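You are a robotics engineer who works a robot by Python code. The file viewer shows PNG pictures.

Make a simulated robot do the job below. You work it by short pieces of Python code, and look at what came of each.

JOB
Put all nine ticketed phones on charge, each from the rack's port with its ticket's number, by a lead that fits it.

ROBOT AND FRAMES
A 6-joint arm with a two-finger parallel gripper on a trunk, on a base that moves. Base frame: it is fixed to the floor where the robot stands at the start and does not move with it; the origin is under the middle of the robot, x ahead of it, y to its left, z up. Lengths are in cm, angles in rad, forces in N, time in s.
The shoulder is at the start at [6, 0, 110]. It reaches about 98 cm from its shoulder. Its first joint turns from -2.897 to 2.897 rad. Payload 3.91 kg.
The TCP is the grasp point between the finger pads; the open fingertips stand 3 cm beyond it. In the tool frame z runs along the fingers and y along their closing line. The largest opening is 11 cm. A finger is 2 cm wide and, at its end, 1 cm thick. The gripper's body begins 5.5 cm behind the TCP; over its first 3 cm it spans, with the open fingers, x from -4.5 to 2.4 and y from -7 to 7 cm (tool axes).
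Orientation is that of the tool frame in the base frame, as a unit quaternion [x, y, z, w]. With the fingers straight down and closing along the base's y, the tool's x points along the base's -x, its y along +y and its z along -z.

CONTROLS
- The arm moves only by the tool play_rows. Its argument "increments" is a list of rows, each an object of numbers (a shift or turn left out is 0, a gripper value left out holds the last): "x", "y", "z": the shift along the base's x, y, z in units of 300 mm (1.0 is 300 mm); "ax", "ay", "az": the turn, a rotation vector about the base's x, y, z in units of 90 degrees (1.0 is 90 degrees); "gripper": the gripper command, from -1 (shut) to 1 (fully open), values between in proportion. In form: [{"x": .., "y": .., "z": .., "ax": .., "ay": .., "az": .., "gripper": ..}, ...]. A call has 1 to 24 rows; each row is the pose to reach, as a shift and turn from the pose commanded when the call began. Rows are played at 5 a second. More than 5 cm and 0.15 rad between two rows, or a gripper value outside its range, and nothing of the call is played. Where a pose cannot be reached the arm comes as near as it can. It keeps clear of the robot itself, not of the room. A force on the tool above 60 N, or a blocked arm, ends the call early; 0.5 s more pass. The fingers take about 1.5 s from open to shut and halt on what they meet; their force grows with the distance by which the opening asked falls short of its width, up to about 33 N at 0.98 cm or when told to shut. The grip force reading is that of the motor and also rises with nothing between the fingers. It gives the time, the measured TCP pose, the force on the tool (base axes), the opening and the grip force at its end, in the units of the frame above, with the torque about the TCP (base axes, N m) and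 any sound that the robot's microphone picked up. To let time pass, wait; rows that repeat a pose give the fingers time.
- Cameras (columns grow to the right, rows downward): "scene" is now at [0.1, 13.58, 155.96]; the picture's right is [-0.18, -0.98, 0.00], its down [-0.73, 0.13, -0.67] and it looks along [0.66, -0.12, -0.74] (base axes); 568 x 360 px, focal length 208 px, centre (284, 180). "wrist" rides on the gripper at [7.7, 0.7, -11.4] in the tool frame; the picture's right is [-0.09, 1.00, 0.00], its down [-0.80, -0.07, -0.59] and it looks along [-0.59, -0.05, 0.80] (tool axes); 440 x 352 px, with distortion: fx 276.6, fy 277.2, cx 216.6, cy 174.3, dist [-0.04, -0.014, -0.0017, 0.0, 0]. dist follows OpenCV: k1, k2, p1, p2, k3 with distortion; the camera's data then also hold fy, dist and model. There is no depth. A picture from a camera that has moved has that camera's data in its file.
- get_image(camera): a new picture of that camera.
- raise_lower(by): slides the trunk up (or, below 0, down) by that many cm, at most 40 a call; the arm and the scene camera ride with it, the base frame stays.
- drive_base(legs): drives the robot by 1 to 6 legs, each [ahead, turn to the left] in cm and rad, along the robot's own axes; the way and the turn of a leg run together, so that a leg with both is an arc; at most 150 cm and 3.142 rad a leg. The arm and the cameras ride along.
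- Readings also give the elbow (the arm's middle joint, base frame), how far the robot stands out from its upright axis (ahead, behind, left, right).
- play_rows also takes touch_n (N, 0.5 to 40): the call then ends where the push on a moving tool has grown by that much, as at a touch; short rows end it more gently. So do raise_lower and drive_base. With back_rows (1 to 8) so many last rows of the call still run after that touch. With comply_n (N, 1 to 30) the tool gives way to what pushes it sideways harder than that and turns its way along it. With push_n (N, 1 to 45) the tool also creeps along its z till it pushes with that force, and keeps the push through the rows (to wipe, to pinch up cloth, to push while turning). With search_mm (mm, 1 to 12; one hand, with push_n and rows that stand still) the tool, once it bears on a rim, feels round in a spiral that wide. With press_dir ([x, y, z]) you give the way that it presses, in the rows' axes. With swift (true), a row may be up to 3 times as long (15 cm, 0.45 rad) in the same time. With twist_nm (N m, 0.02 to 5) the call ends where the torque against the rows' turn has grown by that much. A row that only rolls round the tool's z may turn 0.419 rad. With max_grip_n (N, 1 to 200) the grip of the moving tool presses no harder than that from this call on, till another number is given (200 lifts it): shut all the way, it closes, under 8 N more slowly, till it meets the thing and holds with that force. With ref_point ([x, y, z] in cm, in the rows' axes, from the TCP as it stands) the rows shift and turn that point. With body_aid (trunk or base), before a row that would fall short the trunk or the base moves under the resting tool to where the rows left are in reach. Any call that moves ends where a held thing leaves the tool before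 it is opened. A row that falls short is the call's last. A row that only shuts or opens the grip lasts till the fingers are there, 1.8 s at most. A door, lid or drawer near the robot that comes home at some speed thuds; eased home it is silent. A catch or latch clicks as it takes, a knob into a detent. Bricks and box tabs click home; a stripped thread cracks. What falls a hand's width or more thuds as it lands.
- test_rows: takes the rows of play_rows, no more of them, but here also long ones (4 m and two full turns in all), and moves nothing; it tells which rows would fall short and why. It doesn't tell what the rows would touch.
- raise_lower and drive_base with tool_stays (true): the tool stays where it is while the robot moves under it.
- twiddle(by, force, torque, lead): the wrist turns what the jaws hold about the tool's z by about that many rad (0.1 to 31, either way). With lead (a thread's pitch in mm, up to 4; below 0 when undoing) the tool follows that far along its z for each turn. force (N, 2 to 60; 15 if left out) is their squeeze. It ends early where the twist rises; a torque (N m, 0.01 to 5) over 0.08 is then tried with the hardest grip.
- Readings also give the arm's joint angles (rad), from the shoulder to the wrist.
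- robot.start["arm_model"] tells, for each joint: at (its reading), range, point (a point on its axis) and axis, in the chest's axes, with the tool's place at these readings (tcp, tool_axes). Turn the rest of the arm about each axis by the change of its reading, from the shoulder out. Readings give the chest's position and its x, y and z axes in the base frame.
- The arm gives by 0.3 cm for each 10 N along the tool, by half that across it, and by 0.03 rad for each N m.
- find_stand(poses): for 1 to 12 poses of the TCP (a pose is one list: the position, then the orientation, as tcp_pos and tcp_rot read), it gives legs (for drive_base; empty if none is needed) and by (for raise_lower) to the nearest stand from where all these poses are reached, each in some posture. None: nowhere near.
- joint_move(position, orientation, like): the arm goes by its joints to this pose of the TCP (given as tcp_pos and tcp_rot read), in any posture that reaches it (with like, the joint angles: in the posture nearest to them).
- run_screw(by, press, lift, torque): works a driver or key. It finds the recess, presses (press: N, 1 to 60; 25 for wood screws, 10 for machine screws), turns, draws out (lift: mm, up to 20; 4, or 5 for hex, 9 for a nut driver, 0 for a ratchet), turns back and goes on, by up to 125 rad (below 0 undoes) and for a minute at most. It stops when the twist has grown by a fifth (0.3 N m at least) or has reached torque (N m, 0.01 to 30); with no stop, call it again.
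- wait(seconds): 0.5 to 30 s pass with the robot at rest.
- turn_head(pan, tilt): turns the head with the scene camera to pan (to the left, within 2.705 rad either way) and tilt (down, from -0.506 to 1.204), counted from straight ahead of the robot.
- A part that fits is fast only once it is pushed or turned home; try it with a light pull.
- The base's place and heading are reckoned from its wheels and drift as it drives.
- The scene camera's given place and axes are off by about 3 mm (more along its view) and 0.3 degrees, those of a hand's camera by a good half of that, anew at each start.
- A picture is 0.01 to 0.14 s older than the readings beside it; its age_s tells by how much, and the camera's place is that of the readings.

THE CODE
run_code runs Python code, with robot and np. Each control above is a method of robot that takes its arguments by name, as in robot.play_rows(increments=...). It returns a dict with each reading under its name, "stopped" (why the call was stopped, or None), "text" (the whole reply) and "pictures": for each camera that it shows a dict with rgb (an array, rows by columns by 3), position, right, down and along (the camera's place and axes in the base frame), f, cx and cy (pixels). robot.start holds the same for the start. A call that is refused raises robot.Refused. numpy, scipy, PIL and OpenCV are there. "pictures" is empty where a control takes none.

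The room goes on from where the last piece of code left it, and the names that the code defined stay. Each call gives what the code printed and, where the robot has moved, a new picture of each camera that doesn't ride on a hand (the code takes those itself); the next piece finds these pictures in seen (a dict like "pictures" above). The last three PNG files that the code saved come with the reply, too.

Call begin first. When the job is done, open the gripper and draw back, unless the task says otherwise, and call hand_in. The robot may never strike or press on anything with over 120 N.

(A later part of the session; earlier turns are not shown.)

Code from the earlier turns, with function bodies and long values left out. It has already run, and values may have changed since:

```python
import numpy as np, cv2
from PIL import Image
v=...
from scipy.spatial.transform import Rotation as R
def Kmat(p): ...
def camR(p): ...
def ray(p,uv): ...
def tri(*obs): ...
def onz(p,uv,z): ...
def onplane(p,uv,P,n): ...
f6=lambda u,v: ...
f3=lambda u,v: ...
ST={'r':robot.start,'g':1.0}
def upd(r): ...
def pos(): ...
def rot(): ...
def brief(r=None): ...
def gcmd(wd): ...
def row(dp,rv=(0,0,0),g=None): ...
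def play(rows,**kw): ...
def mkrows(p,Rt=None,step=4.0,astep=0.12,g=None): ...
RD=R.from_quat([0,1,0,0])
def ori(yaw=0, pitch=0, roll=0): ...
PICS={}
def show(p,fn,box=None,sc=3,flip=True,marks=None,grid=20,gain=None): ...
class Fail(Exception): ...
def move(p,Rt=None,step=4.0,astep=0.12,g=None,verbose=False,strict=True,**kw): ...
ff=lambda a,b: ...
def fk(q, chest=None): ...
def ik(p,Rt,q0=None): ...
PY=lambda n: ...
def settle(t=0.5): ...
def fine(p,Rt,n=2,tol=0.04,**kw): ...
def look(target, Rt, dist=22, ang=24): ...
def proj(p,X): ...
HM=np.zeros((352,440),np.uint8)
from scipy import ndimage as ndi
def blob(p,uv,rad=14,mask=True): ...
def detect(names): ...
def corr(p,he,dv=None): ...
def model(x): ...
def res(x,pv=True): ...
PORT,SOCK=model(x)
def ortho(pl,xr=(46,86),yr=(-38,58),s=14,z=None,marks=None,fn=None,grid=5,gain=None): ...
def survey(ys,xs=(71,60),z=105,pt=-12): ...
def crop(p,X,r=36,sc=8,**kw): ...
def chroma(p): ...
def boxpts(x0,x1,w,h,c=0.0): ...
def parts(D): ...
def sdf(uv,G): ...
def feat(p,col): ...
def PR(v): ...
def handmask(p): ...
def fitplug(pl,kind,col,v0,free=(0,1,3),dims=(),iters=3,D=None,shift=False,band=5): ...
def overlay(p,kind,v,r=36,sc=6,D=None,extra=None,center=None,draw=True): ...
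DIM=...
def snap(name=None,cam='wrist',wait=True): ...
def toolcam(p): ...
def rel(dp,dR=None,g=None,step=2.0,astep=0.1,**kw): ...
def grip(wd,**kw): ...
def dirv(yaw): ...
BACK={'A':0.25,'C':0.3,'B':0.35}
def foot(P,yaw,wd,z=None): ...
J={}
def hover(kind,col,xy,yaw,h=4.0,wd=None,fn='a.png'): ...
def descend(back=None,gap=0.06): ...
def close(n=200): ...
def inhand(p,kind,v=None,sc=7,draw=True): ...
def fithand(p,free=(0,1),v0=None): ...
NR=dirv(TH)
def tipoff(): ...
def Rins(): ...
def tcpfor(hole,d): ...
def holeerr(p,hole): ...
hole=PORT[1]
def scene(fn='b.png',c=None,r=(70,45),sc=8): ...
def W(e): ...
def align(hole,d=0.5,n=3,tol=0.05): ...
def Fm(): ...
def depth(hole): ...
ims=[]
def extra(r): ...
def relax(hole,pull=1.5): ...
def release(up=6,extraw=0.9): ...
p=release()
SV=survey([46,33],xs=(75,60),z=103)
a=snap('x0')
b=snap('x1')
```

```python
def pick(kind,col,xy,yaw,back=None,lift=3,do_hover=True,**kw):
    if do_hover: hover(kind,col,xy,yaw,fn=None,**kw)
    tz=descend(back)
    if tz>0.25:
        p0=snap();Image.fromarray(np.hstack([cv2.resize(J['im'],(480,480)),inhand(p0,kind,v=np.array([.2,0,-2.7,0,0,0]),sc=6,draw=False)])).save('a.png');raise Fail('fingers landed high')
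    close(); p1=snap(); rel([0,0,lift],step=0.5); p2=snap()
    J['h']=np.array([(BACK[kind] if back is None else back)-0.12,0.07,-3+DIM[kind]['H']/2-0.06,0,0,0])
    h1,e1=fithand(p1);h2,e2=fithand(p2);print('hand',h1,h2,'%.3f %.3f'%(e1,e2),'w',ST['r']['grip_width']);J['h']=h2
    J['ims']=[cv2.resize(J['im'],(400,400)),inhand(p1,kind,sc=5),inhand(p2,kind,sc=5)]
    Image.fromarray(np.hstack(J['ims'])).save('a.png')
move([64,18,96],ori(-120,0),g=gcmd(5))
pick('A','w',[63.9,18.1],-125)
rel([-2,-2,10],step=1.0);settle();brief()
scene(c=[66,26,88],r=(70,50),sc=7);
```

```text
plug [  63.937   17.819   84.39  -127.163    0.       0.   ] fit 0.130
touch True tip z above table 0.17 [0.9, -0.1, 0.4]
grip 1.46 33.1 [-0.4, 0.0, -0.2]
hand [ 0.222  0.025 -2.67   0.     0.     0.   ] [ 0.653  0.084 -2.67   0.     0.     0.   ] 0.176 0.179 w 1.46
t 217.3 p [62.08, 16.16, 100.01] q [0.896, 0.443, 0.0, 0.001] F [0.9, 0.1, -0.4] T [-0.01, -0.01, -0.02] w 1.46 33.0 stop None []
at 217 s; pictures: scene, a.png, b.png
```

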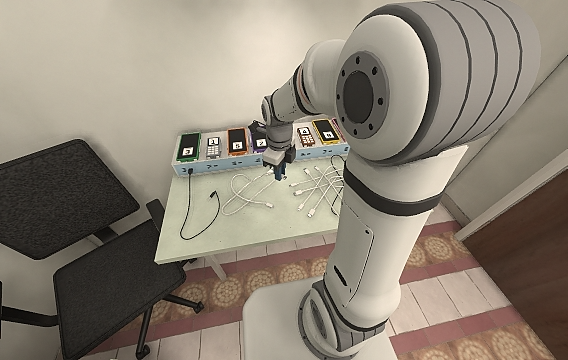

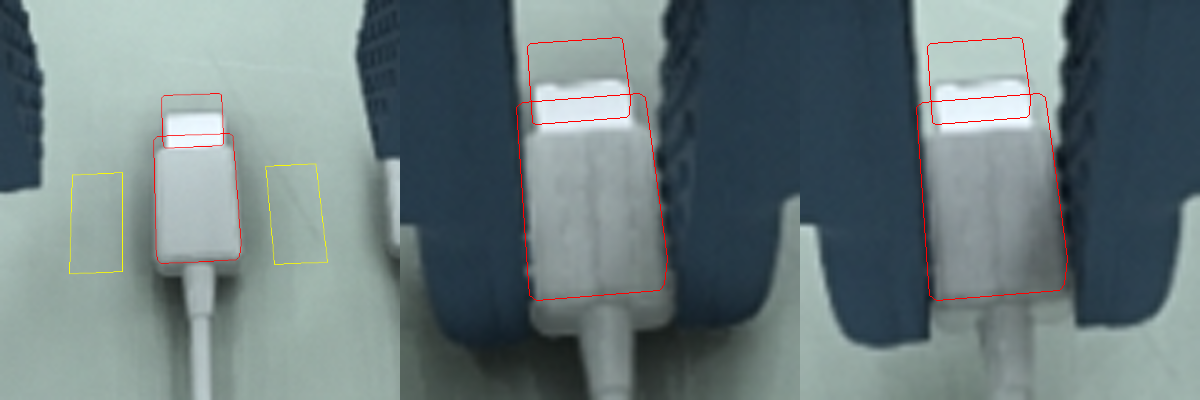

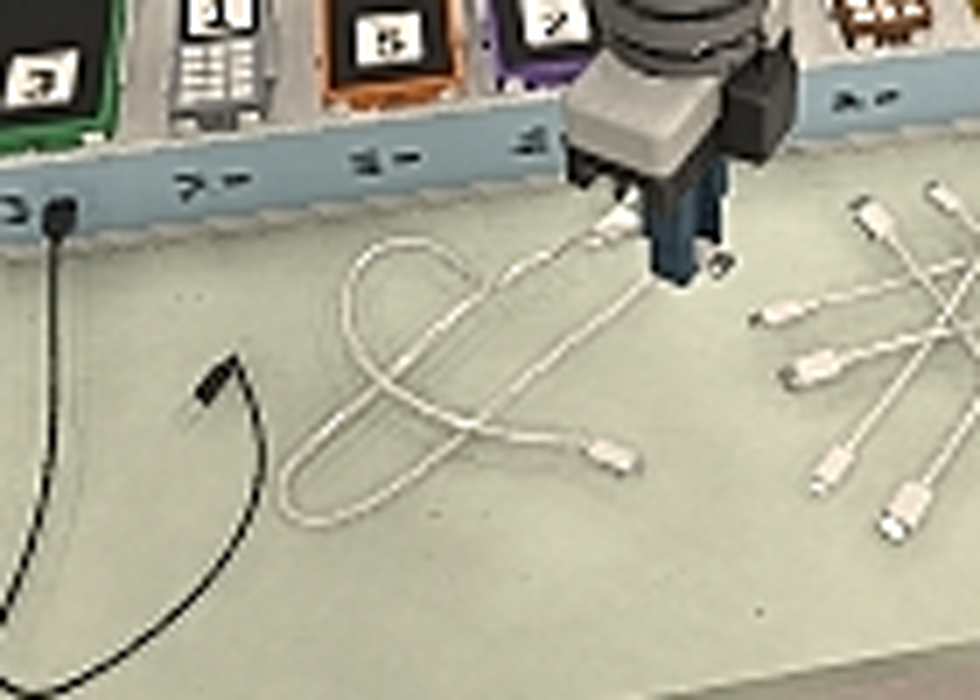

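```python
J['h']=np.array([0.19,0.05,-2.67,0,0,0]);PICS['h3']=snap()
ims=[]
def sview(c=(66,26,88),r=(70,50),sc=4):
    s=robot.get_image(camera='scene')['pictures']['scene'];u,v=np.round(proj(s,c)[0]).astype(int)
    u=int(np.clip(u,r[0],568-r[0]));v=int(np.clip(v,r[1],360-r[1]))
    return show(s,None,box=(u-r[0],v-r[1],u+r[0],v+r[1]),sc=sc,grid=0)
for d in ([0,-2,6],[0,-1,6]):
    rel(d,step=0.8);settle();ims.append(sview(sc=5));brief()
Image.fromarray(np.hstack(ims)).save('a.png')
```

```text
t 220.3 p [62.23, 14.0, 106.07] q [0.896, 0.443, 0.0, 0.001] F [1.1, 0.0, 0.4] T [0.04, 0.0, 0.0] w 1.46 33.3 stop None []
t 222.9 p [62.08, 12.94, 112.09] q [0.896, 0.443, 0.0, 0.001] F [0.1, -0.1, 0.8] T [-0.01, 0.02, 0.05] w 1.46 33.1 stop None []
at 223 s; pictures: scene, a.png
```

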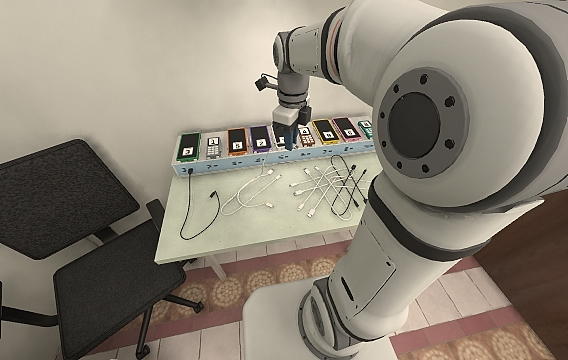

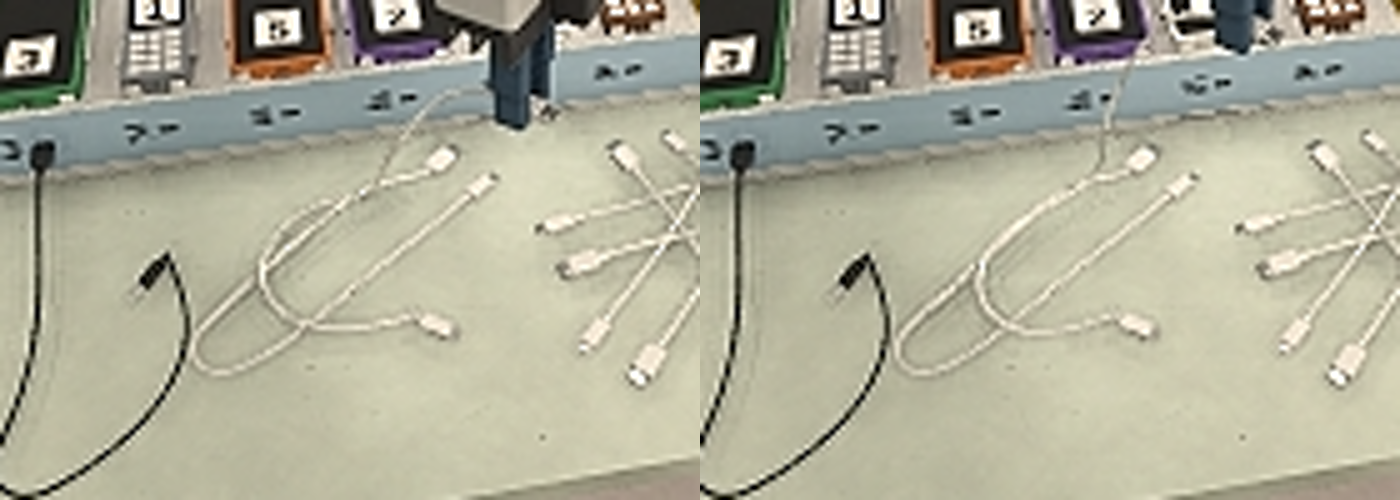

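```python
ims=[]
for d in ([5,-5,3],[0,-3,5],[0,0,6]):
    rel(d,step=0.8);settle();ims.append(sview(c=(66,20,90),r=(55,50),sc=4));brief()
Image.fromarray(np.hstack(ims)).save('a.png');print(ST['r']['joint angles'])
```

```text
t 225.8 p [67.28, 8.13, 115.03] q [0.896, 0.443, 0.0, 0.001] F [-0.1, -0.5, -0.4] T [-0.01, 0.02, 0.0] w 1.46 33.1 stop None []
t 228.3 p [66.96, 5.17, 120.1] q [0.896, 0.443, 0.0, 0.001] F [-0.8, -0.2, -0.1] T [-0.01, 0.0, 0.0] w 1.46 32.7 stop None []
t 231.2 p [67.08, 4.94, 126.11] q [0.896, 0.443, 0.0, 0.001] F [0.3, 0.1, -0.6] T [0.02, -0.02, -0.02] w 1.46 33.1 stop None []
[0.108, 0.086, 0.0, 1.395, -0.002, 1.658, 2.129]
at 231 s; pictures: scene, a.png
```

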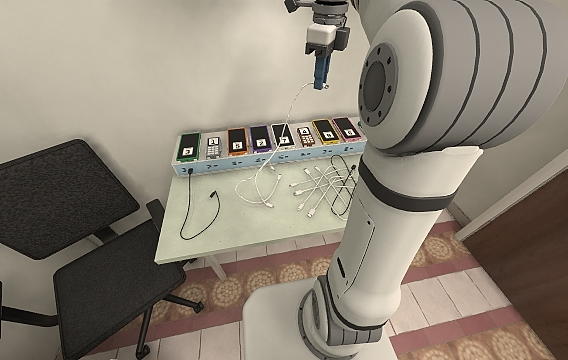

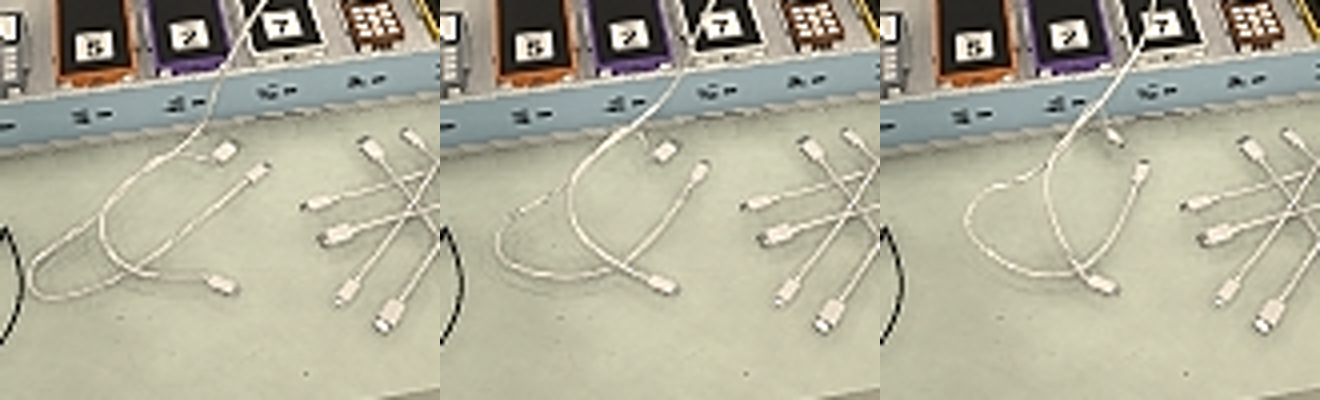

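```python
def sstack(n=6):
    L=[robot.get_image(camera='scene')['pictures']['scene'] for i in range(n)]
    s=dict(L[0]);s['rgb']=np.mean([l['rgb'] for l in L],0).astype(np.uint8);return s
s=sstack();show(s,'a.png',box=(220,70,340,220),sc=7,grid=0)
for z in (84.3,88,92): print(z,onz(s,(278.7,174),z),onz(s,(275,168),z))
```

```text
84.3 [75.655 15.029 84.3  ] [79.359 16.041 84.3  ]
88 [72.164 15.489 88.   ] [75.645 16.44  88.   ]
92 [68.389 15.986 92.   ] [71.63  16.871 92.   ]
at 231 s; pictures: a.png
```

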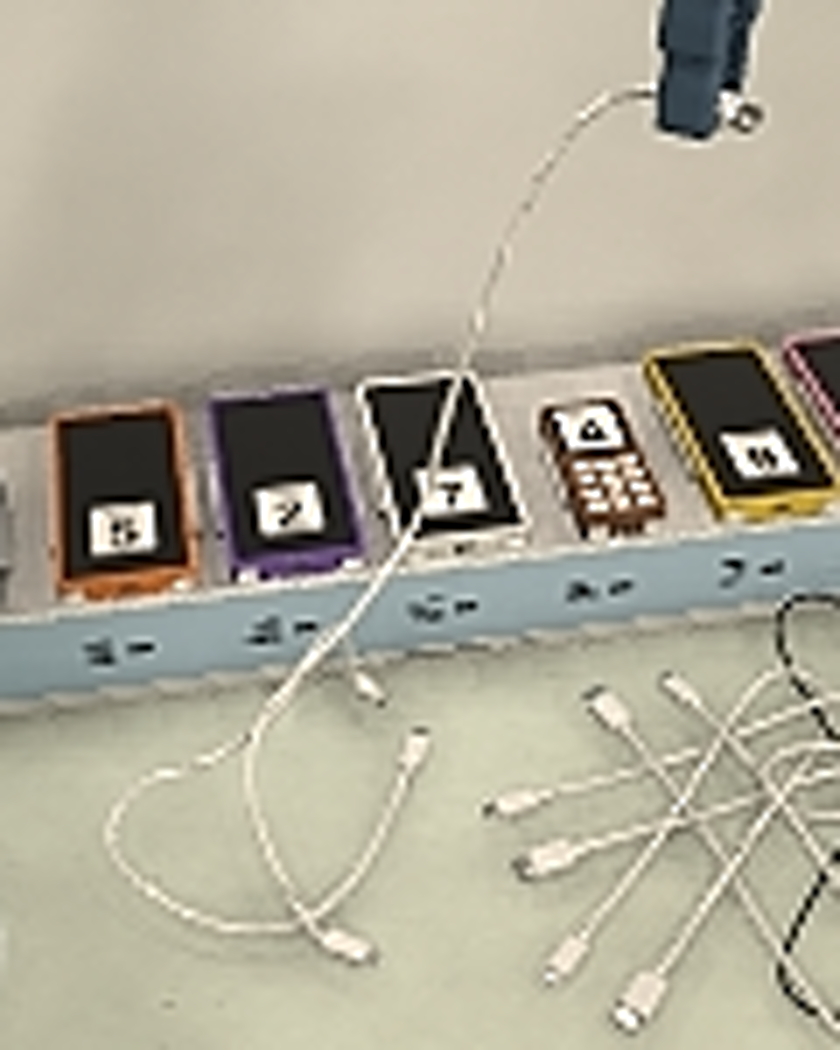

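```python
ims=[]
for d in ([-2,3,4],[-2,3,4],[-1,2,4]):
    rel(d,step=0.5);settle();ims.append(sview(c=(66,20,90),r=(45,50),sc=5));brief()
Image.fromarray(np.hstack(ims)).save('a.png');print(ST['r']['joint angles'])
```

```text
t 234.4 p [65.08, 8.1, 130.16] q [0.896, 0.443, 0.0, 0.001] F [-0.2, -0.4, 0.0] T [0.01, -0.03, 0.01] w 1.46 33.1 stop None []
t 238.0 p [63.24, 11.22, 134.07] q [0.896, 0.443, 0.0, 0.001] F [0.3, 0.1, -0.4] T [0.01, 0.02, 0.0] w 1.46 32.9 stop None []
t 241.8 p [62.19, 13.13, 138.23] q [0.896, 0.443, 0.0, 0.001] F [-0.6, -0.1, -1.0] T [0.01, 0.0, 0.01] w 1.46 33.2 stop None []
[-0.086, 0.079, 0.0, 1.054, -0.002, 2.007, 2.323]
at 243 s; pictures: scene, a.png
```

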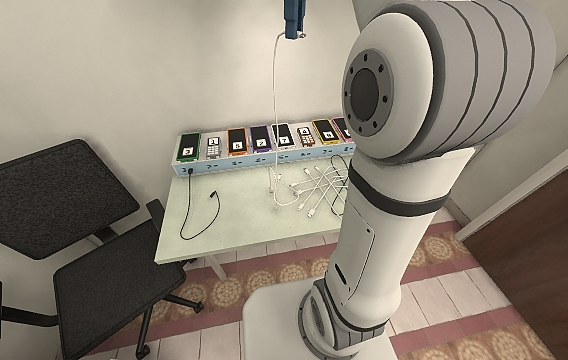

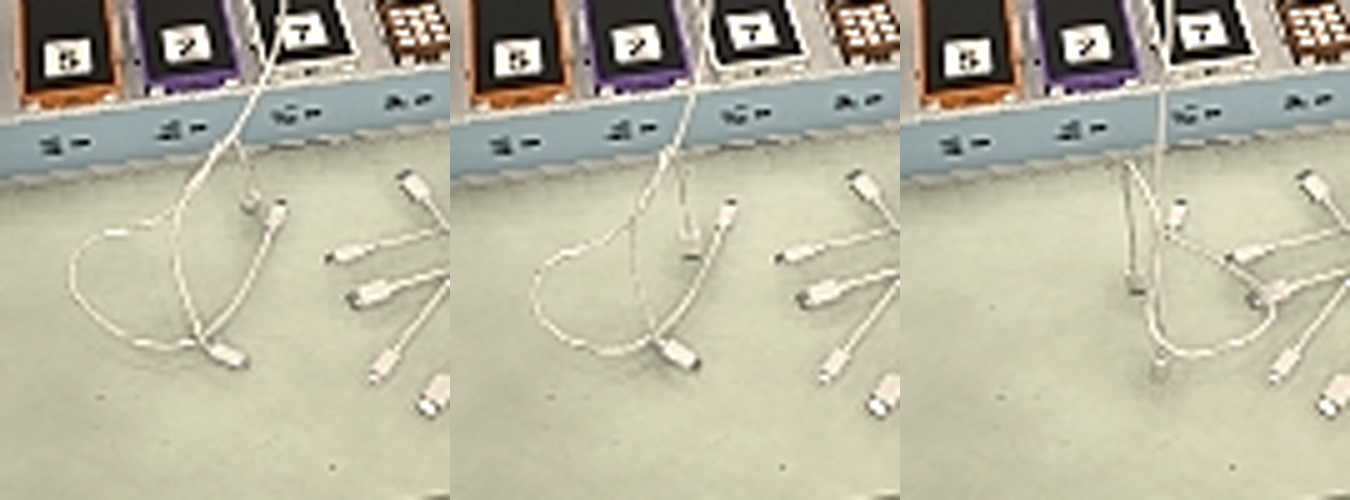

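```python
s1=sstack()
r=upd(robot.raise_lower(by=7));settle(1.0);brief()
s2=sstack()
def sv(s,c=(66,14,90),r=(40,45),sc=8):
    u,v=np.round(proj(s,c)[0]).astype(int);return show(s,None,box=(u-r[0],v-r[1],u+r[0],v+r[1]),sc=sc,grid=10)
Image.fromarray(np.hstack([sv(s1),sv(s2)])).save('a.png')
```

```text
t 246.8 p [62.22, 12.98, 145.14] q [0.896, 0.443, 0.0, 0.001] F [-0.8, 0.6, -0.5] T [0.01, 0.0, 0.01] w 1.46 33.0 stop None []
at 247 s; pictures: scene, a.png
```

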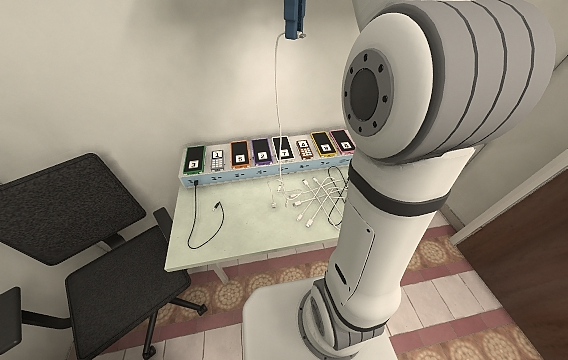

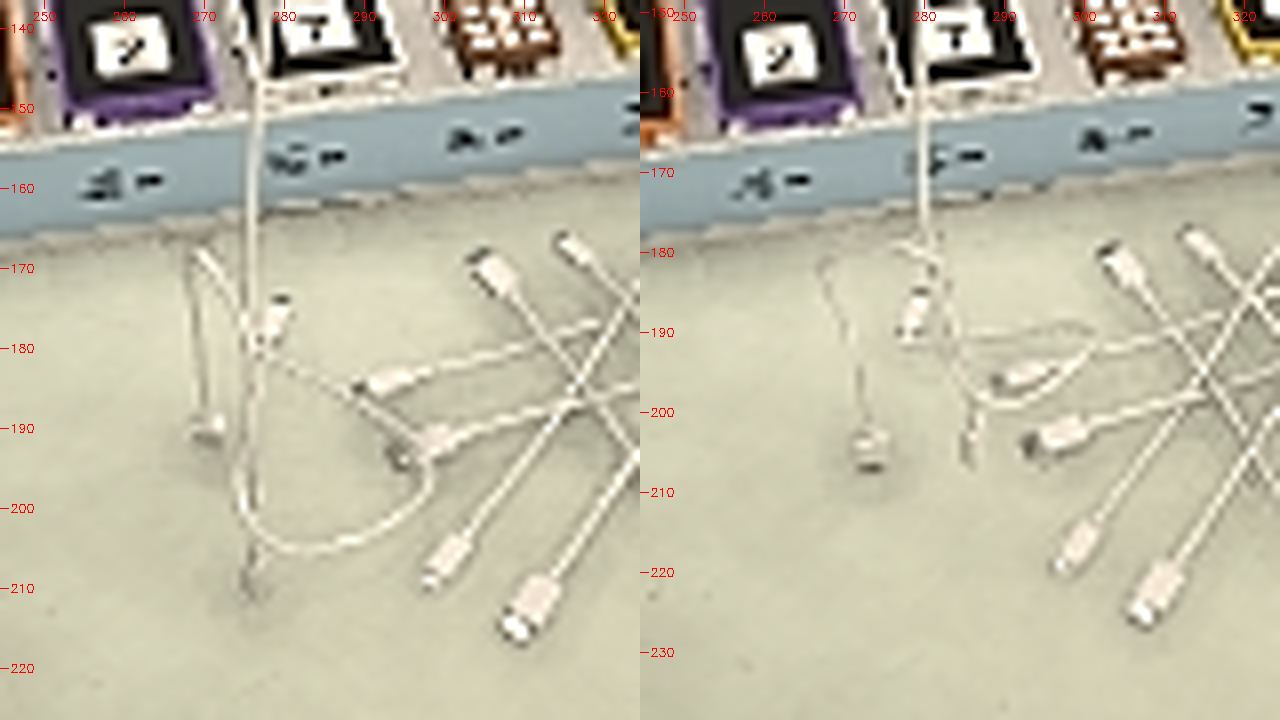

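```python
ims=[]
rows=[row([0,0,z]) for z in (1.5,0,1.5,0,1.5,0,1.5,0)];play(rows);settle(1.0);ims.append(sv(sstack(3),c=(66,18,90),sc=6))
rel([0,6,0],step=0.6);settle(1.0);ims.append(sv(sstack(3),c=(66,18,90),sc=6))
rel([0,6,0],step=0.6);settle(1.0);ims.append(sv(sstack(3),c=(66,18,90),sc=6));brief()
Image.fromarray(np.hstack(ims)).save('a.png')
```

```text
time: 254.3
tcp_pos: [62.11, 23.86, 145.22]
tcp_rot: [0.896, 0.443, 0.003, 0.002]
force: [0.4, 0.8, 0.0]
torque: [-0.04, 0.02, 0.03]
grip_width: 1.46
gripper_force: 33.4
joint angles: [-0.349, 0.147, 0.0, 0.972, -0.003, 2.016, 2.587]
elbow: [32.71, 12.57, 146.05]
out of reach, approached as far as the arm can: row 9 (row 9: joint 5 at its end (1 is at the shoulder); short by 0.7 cm and 0.0 rad)
joints allow a turn about the tool's z of: [0.349, -5.585]
trunk travel left (down, up): [-49.5, 11.5]
robot x, y, heading: [17.65, 8.93, 0.011]
stands out: [52.7, 26.0, 26.3, 26.3]
chest position: [17.54, 9.15, 106.97]
chest axes: [[0.9999, 0.0145, 0.0], [-0.0145, 0.9999, 0.0001], [0.0, -0.0001, 1.0]]
head pan, tilt: [-0.182, 0.84]
Traceback (most recent call last):
  File "code31", line 5, in <module>
    rel([0,6,0],step=0.6);settle(1.0);ims.append(sv(sstack(3),c=(66,18,90),sc=6));brief()
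    ~~~^^^^^^^^^^^^^^^^^^
  File "code19", line 26, in rel
    if 'out of reach' in r['text']: print(r['text']); raise Fail('reach')
                                                      ^^^^^^^^^^^^^^^^^^^
Fail: reach
at 255 s; pictures: scene
```

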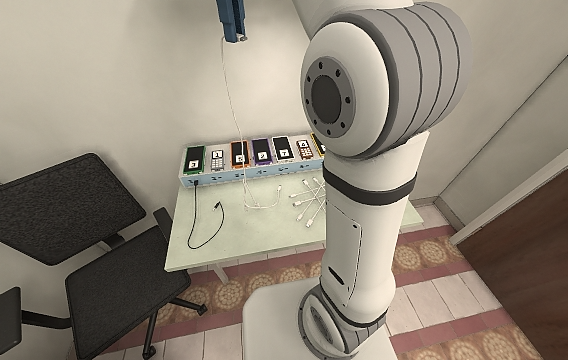

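```python
settle(1.0);ims.append(sv(sstack(3),c=(66,18,90),sc=6))
Image.fromarray(np.hstack(ims)).save('a.png')
```

```text
at 258 s; pictures: scene, a.png
```

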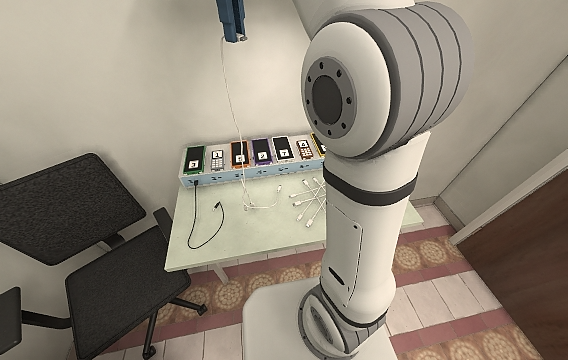

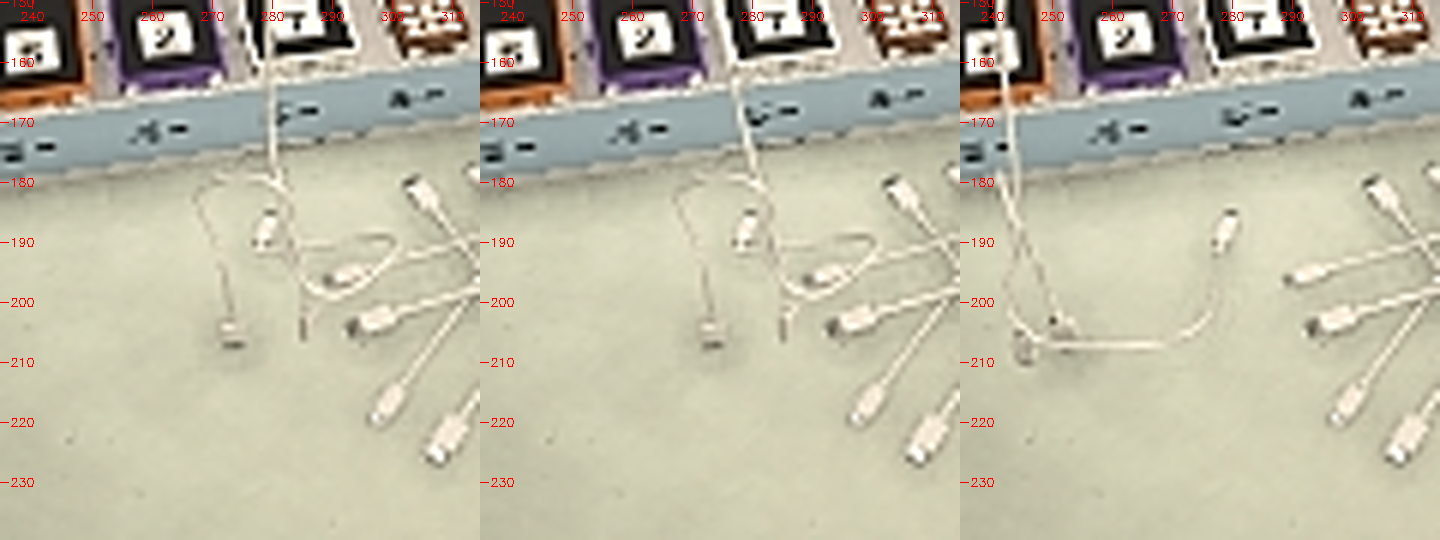

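```python
r=upd(robot.raise_lower(by=4));rel([0,0,-5],step=1);settle()
def yaw_now(): 
    f=(rot()*RD.inv()).apply([1,0,0]);return np.degrees(np.arctan2(f[1],f[0]))
def swing(yaw1,back=5.0,dp=(0,0,0),astep=4.0):
    y0=yaw_now();n=int(np.ceil(abs(yaw1-y0)/astep));dp=np.array(dp,float)
    n=max(n,int(np.ceil(np.linalg.norm(dp)/1.0)),1)
    ys=np.linspace(y0,yaw1,n+1);P=[back*dirv(y)+dp*i/n for i,y in enumerate(ys)]
    for s in range(0,n,24):
        rows=[row(P[i]-P[s],[0,0,np.radians(ys[i]-ys[s])]) for i in range(s+1,min(s+24,n)+1)]
        r=play(rows)
        if r['stopped'] or 'out of reach' in r['text']: print(r['text']);raise Fail('swing')
ims=[]
for y in (-85,-40,0):
    swing(y,dp=(-2,0,0));settle(1.0);ims.append(sv(sstack(3),c=(64,26,90),sc=6));brief()
Image.fromarray(np.hstack(ims)).save('a.png')
```

```text
t 264.8 p [63.52, 22.76, 144.24] q [0.676, 0.736, 0.005, 0.002] F [-0.6, -0.8, 0.1] T [0.01, 0.0, 0.02] w 1.46 32.5 stop None []
t 268.6 p [65.19, 24.73, 144.22] q [0.34, 0.94, 0.004, -0.001] F [-0.3, 0.9, -0.2] T [-0.04, 0.01, 0.02] w 1.46 32.2 stop None []
t 272.0 p [64.22, 27.78, 144.1] q [0.001, 1.0, 0.005, -0.005] F [-0.2, 0.1, -1.0] T [0.01, 0.01, 0.0] w 1.47 33.0 stop None []
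at 272 s; pictures: scene, a.png
```

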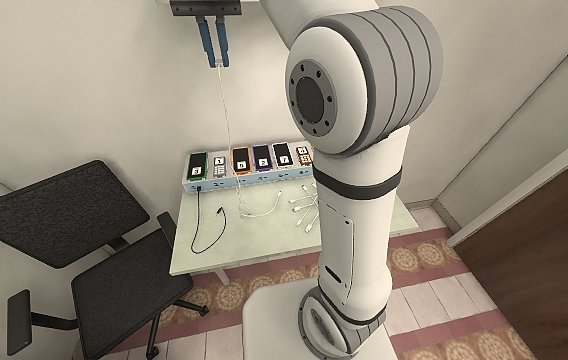

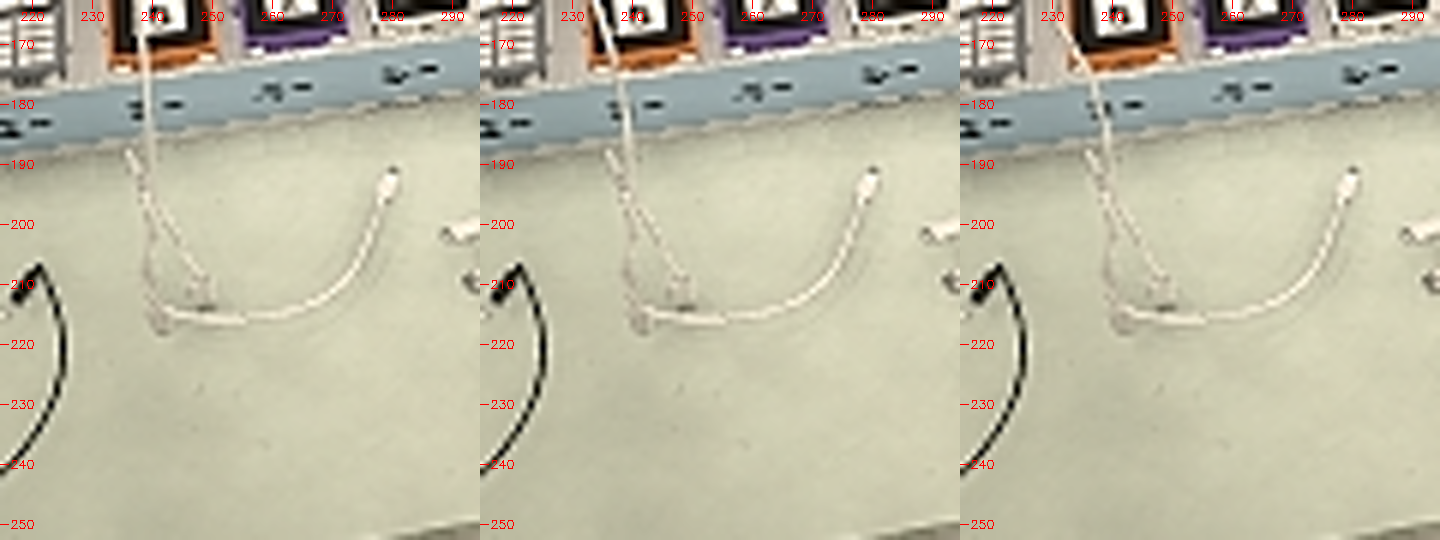

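```python
rel([0,0,0],R.from_euler('y',20,degrees=True));a=snap();s=sstack(4);brief()
print(onz(s,(242,217),84.3),onz(s,(249,213),84.3),onz(s,(242,217),90))
u,v=proj(a,[60,28,90])[0]
show(a,'a.png',box=(u-110,v-80,u+110,v+80),sc=5,grid=10)
Image.fromarray(sv(s,c=(64,26,90),sc=8)).save('b.png')
```

```text
time: 272.7
tcp_pos: [64.08, 27.81, 143.81]
tcp_rot: [0.002, 0.998, 0.003, -0.068]
force: [-0.5, 0.8, 0.1]
torque: [0.05, -0.04, 0.0]
grip_width: 1.46
gripper_force: 33.2
joint angles: [-0.386, 0.243, 0.0, 1.004, 0.068, 2.016, 0.429]
elbow: [35.83, 14.29, 148.69]
out of reach, approached as far as the arm can: row 2 (row 2: joint 5 at its end (1 is at the shoulder); short by 0.2 cm and 0.052 rad)
joints allow a turn about the tool's z of: [2.443, -3.316]
trunk travel left (down, up): [-53.5, 7.5]
robot x, y, heading: [17.65, 8.93, 0.011]
stands out: [55.3, 26.0, 26.3, 26.3]
chest position: [17.48, 9.12, 110.91]
chest axes: [[0.9999, 0.0145, 0.0], [-0.0145, 0.9999, -0.0002], [0.0, 0.0002, 1.0]]
head pan, tilt: [-0.182, 0.84]
Traceback (most recent call last):
  File "code34", line 2, in <module>
    rel([0,0,0],R.from_euler('y',20,degrees=True));a=snap();s=sstack(4);brief()
    ~~~^^^^^^^^^^^^^^^^^^^^^^^^^^^^^^^^^^^^^^^^^^^
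  File "code19", line 26, in rel
    if 'out of reach' in r['text']: print(r['text']); raise Fail('reach')
                                                      ^^^^^^^^^^^^^^^^^^^
Fail: reach
at 273 s; pictures: scene
```

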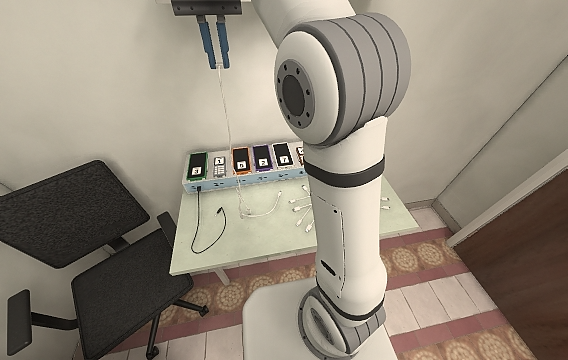

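```python
a=snap();s=sstack(4);brief()
print(onz(s,(242,217),84.3),onz(s,(249,213),84.3),onz(s,(242,217),90))
show(a,'a.png',box=(120,0,320,130),sc=6,grid=10)
Image.fromarray(sv(s,c=(64,26,90),sc=8)).save('b.png')
```

```text
t 273.2 p [64.11, 27.79, 143.8] q [0.003, 0.998, 0.005, -0.068] F [-0.4, 0.4, -0.9] T [0.03, -0.01, -0.01] w 1.46 33.2 stop None []
[64.699 31.928 84.3  ] [66.14  29.027 84.3  ] [60.99  31.203 90.   ]
at 273 s; pictures: scene, a.png, b.png
```

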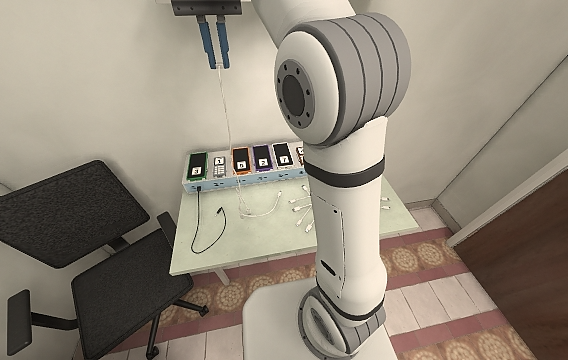

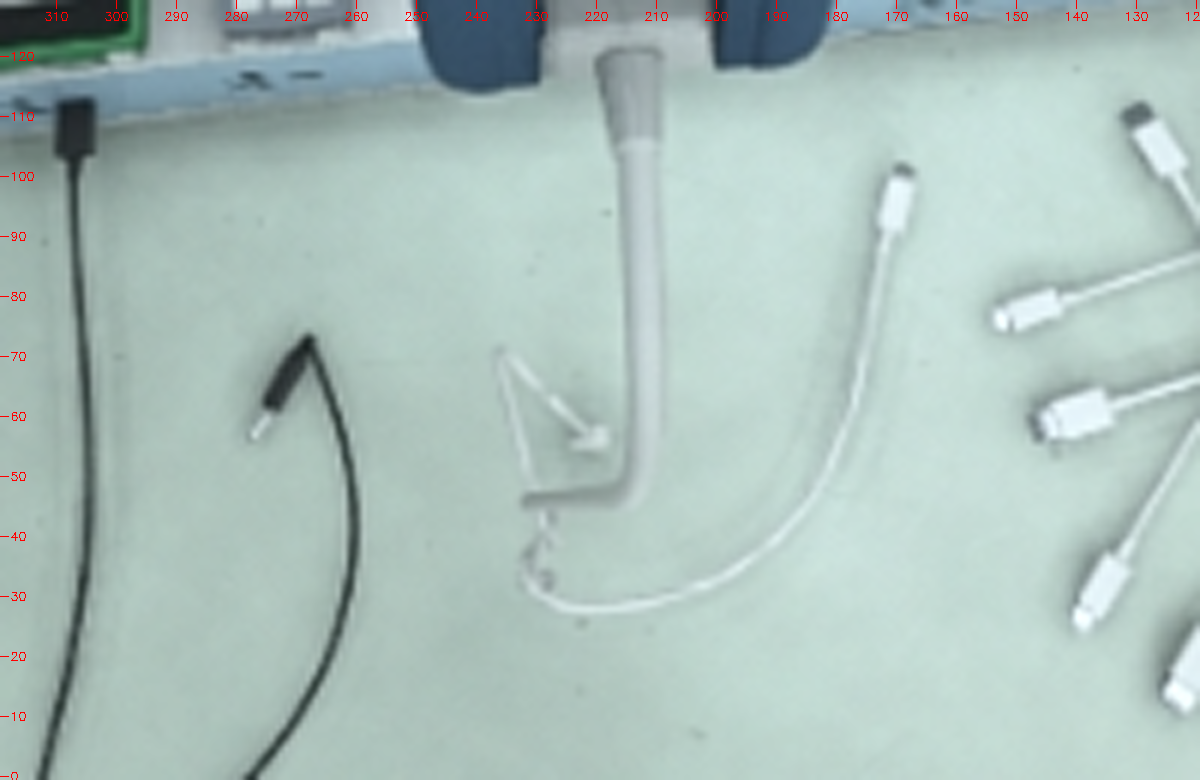

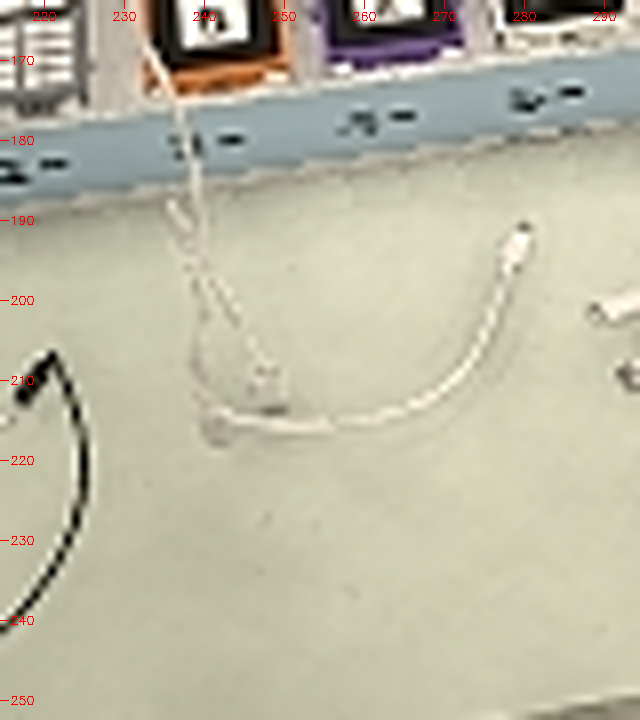

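```python
ims=[]
for P,pt in (([65,29,148],15),([65,30,153],30),([65,30,158],40)):
    move(P,ori(0,pt),step=0.6,astep=0.04);settle(1.0);ims.append(sv(sstack(3),c=(64,26,92),sc=6));brief()
Image.fromarray(np.hstack(ims)).save('a.png');print(ST['r']['joint angles'])
```

```text
t 276.9 p [65.1, 28.94, 148.09] q [-0.003, 0.992, 0.003, 0.129] F [-0.4, -0.7, 0.7] T [0.02, -0.01, -0.02] w 1.46 33.3 stop None []
t 280.7 p [65.08, 30.02, 152.95] q [0.002, 0.965, -0.001, 0.261] F [-0.4, -0.2, -0.5] T [-0.02, -0.01, 0.02] w 1.46 33.4 stop None []
t 284.1 p [64.9, 30.14, 158.16] q [-0.003, 0.94, -0.001, 0.341] F [0.3, 0.0, -0.7] T [0.0, 0.01, -0.02] w 1.46 32.7 stop None []
[-0.625, 0.061, 0.0, 0.935, -0.394, 1.557, 0.52]
at 284 s; pictures: scene, a.png
```

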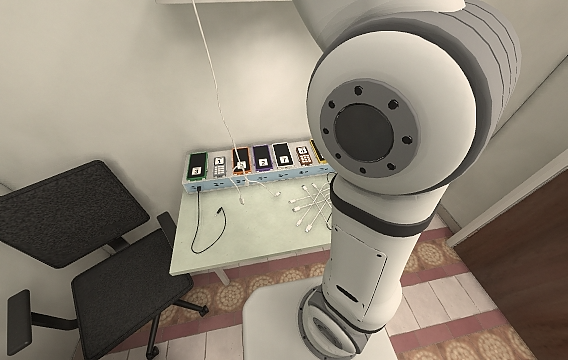

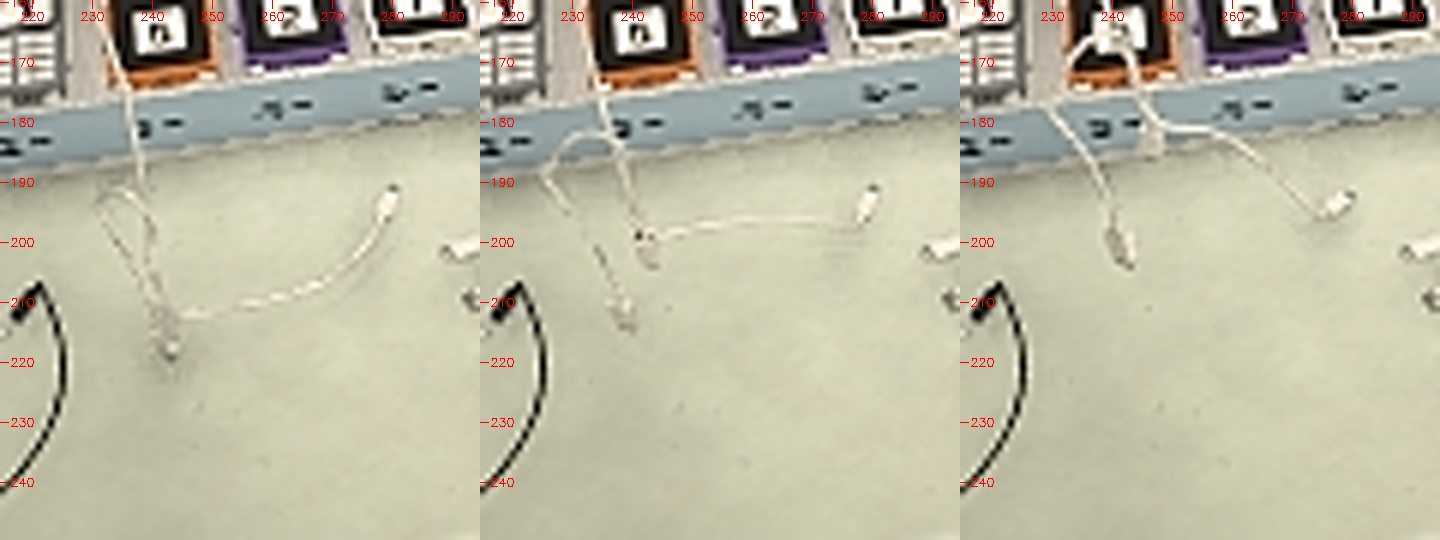

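```python
ims=[]
for P,pt in (([66,30,148],20),([67,30,140],0),([60,32,130],0),([56,36,120],0)):
    move(P,ori(0,pt),step=0.7,astep=0.04);settle(0.5);ims.append(sv(sstack(2),c=(62,28,88),sc=4,r=(44,44)))
r=upd(robot.raise_lower(by=-11));brief()
Image.fromarray(np.hstack(ims)).save('a.png')
Image.fromarray(sv(sstack(3),c=(62,28,88),sc=7,r=(60,50))).save('b.png')
```

```text
t 302.9 p [56.05, 35.81, 109.45] q [0.004, 1.0, -0.001, 0.0] F [0.5, -0.4, 0.5] T [0.02, 0.0, -0.04] w 1.46 32.9 stop None []
at 303 s; pictures: scene, a.png, b.png
```

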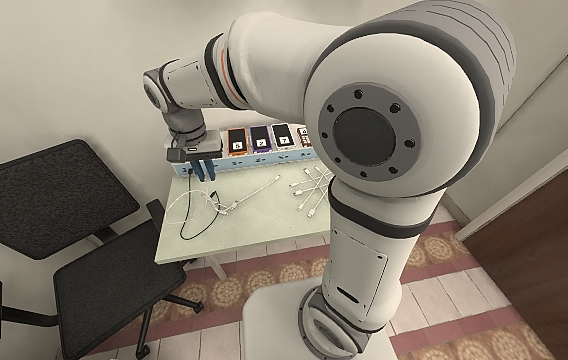

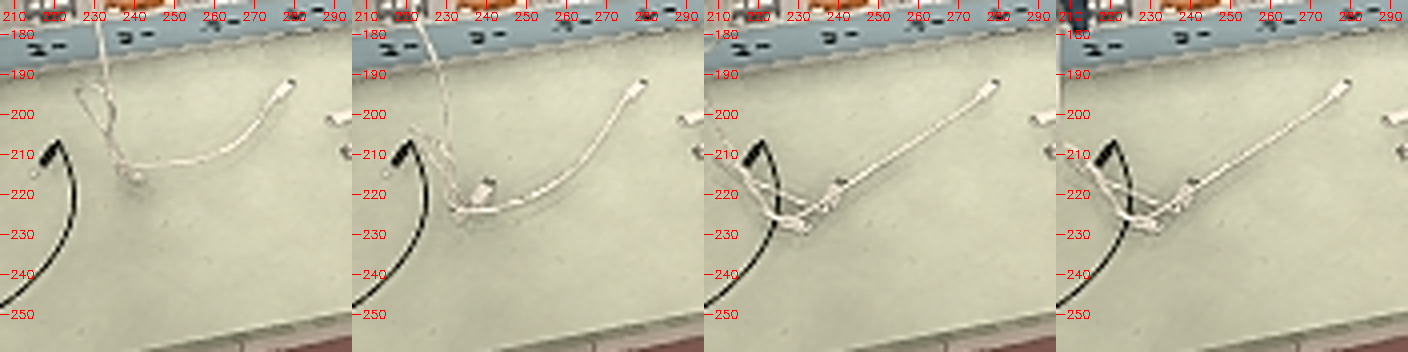

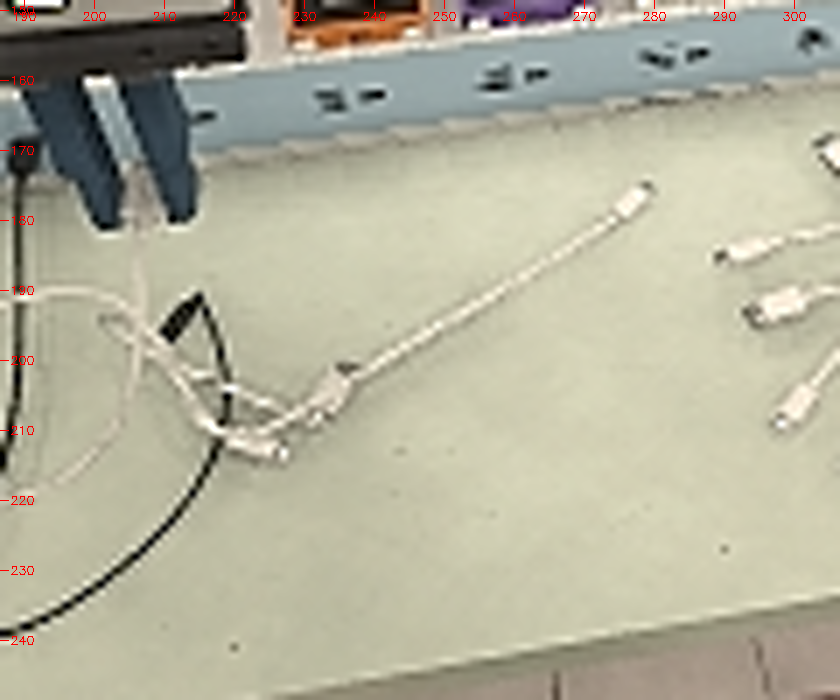

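```python
def blob(p,uv,rad=14,mask=True,win=(3,4)):
    im=p['rgb'].astype(float).max(2)
    u,v=int(round(uv[0])),int(round(uv[1]))
    if u<rad+2 or u>437-rad or v<rad+2 or v>215: return None
    if mask and HM[v-5:v+6,u-9:u+10].any(): return None
    c=cv2.resize(im[v-rad:v+rad+1,u-rad:u+rad+1],None,fx=4,fy=4,interpolation=cv2.INTER_CUBIC)
    m=c.shape[0]//2;a,b=win[0]*4,win[1]*4
    sm=ndi.gaussian_filter(c,3); sub=sm[m-a:m+a+1,m-b:m+b+1]; iy,ix=np.unravel_index(sub.argmin(),sub.shape); iy+=m-a;ix+=m-b
    lo=np.median(c[iy-2:iy+3,ix-2:ix+3]); hi=np.percentile(c[max(iy-18,0):iy+19,ix-10:ix+11],75)
    if hi-lo<15: return None
    for fr in (0.5,0.4,0.3):
        lab,n=ndi.label(ndi.binary_opening(c<lo+(hi-lo)*fr,iterations=2)); L=lab==lab[iy,ix]
        if lab[iy,ix]==0 or L[0].any() or L[-1].any() or L[:,0].any() or L[:,-1].any(): continue
        yy,xx=np.nonzero(L)
        return np.array([u-rad+(xx.mean()+.5)/4-.5,v-rad+(yy.mean()+.5)/4-.5]),L.sum()/16
    return None
def approach(hole,d=0.6,via=True):
    P=tcpfor(hole,d)
    if via: move(P-NR*3+[0,0,2.0],Rins(),step=1.0,astep=0.07);settle()
    move(P,Rins(),step=0.7)
    p,e=align(hole,d=d,n=4)
    J['pa']=p;J['hole']=hole
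    q=toolcam(p);return overlay(q,J['kind'],J['h'],r=45,sc=6,center=[1.2,0,-2.6])
im=approach(PORT[2]);Image.fromarray(im).save('a.png')
```

```text
err [ 0.132 -0.009  0.01 ] prior [ 0.181 -0.073  0.049] ang 0.006
at 311 s; pictures: scene, a.png
```

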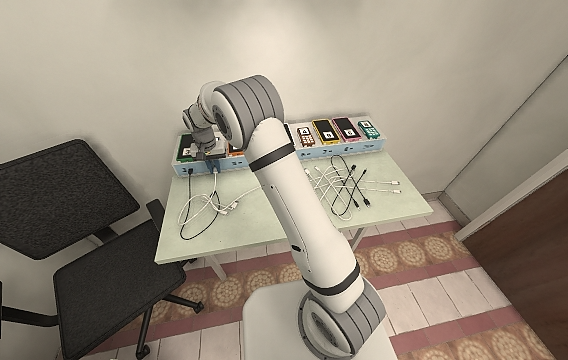

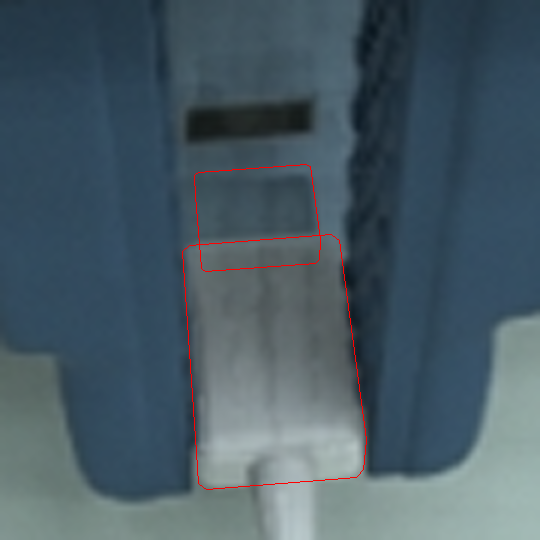

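```python
DIM['A']['ml']=0.9
def heard(r): return [l for l in r['text'].split('\n') if l.startswith('heard')]
def push(hole,fmax=17,d0=None,verbose=True):
    ml=DIM[J['kind']]['ml'];snapd=False;log=[]
    d=depth(hole)[0]
    if d<-0.35: rel(NR*(-0.2-d),step=0.1,touch_n=4)
    ds=[]
    for i in range(22):
        r=rel(NR*0.16,step=0.08,touch_n=12);h=heard(r);F=Fm();h+=heard(ST['r']);d=depth(hole);ds.append(d[0])
        snapd|=bool(h);log.append('%.2f/%.0f%s'%(d[0],-F[0],'*'+h[0] if h else ''))
        if d[0]<0.15 and F[0]<-9 and not snapd: log.append('RIM');break
        if F[0]<-fmax: break
        if snapd and len(ds)>2 and ds[-1]-ds[-3]<0.06 and F[0]<-11: break
        if abs(F[1])>2.5 or abs(F[2])>2.5: rel(W([0,F[1]/70,F[2]/70]))
    print(' '.join(log),'| lat',d[1:],F[1:])
    return snapd,d[0]
def finish(hole,up=6):
    d=relax(hole);p=release(up=up);a=snap()
    return np.hstack([inhand(p,J['kind'],draw=False,sc=5),crop(a,hole-NR*1.2,r=40,sc=5)])
ok,d=push(PORT[2])
if ok: Image.fromarray(finish(PORT[2])).save('a.png')
else: Image.fromarray(inhand(snap(),'A')).save('a.png')
```

```text
-0.06/0 0.10/3 0.14/5 0.35/5 0.35/9 0.38/10 0.50/13 0.90/9*heard: snap 0.86/11 0.87/16 | lat [ 0.1   -0.038] [-0.94  1.6 ]
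 relaxed [ 0.869  0.096 -0.032] [ 3.048  1.613 -1.6  ]
at 339 s; pictures: scene, a.png
```

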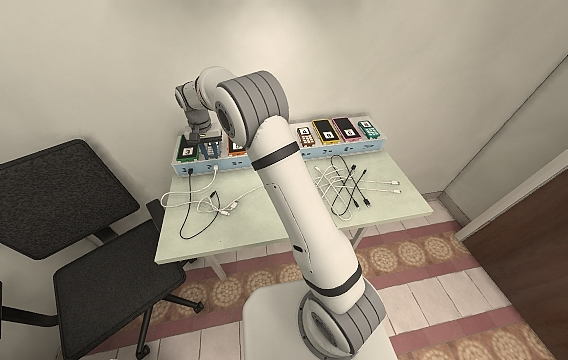

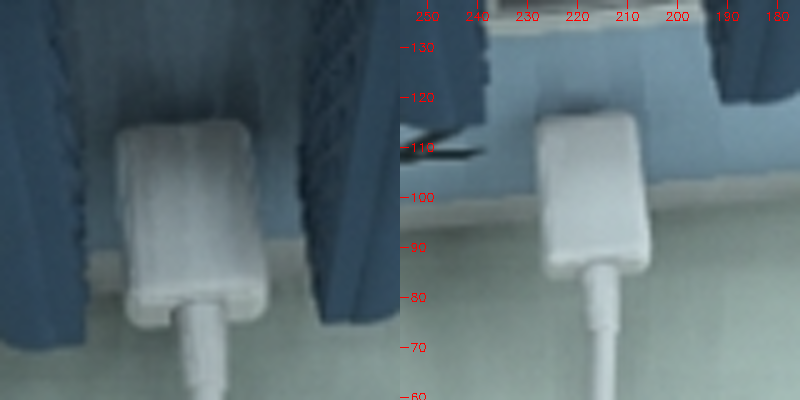

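```python
move([72,40,106],ori(0,-8),g=1)
SV=survey([48,36,22],xs=(74,60),z=106)
ortho(SV,(46,84),(6,62),24,fn='a.png')
move([65,38,97],ori(0,-5));a=snap();show(a,'b.png',box=(110,10,330,180),sc=5,grid=0,gain=(40,240));
```

```text
at 353 s; pictures: scene, a.png, b.png
```

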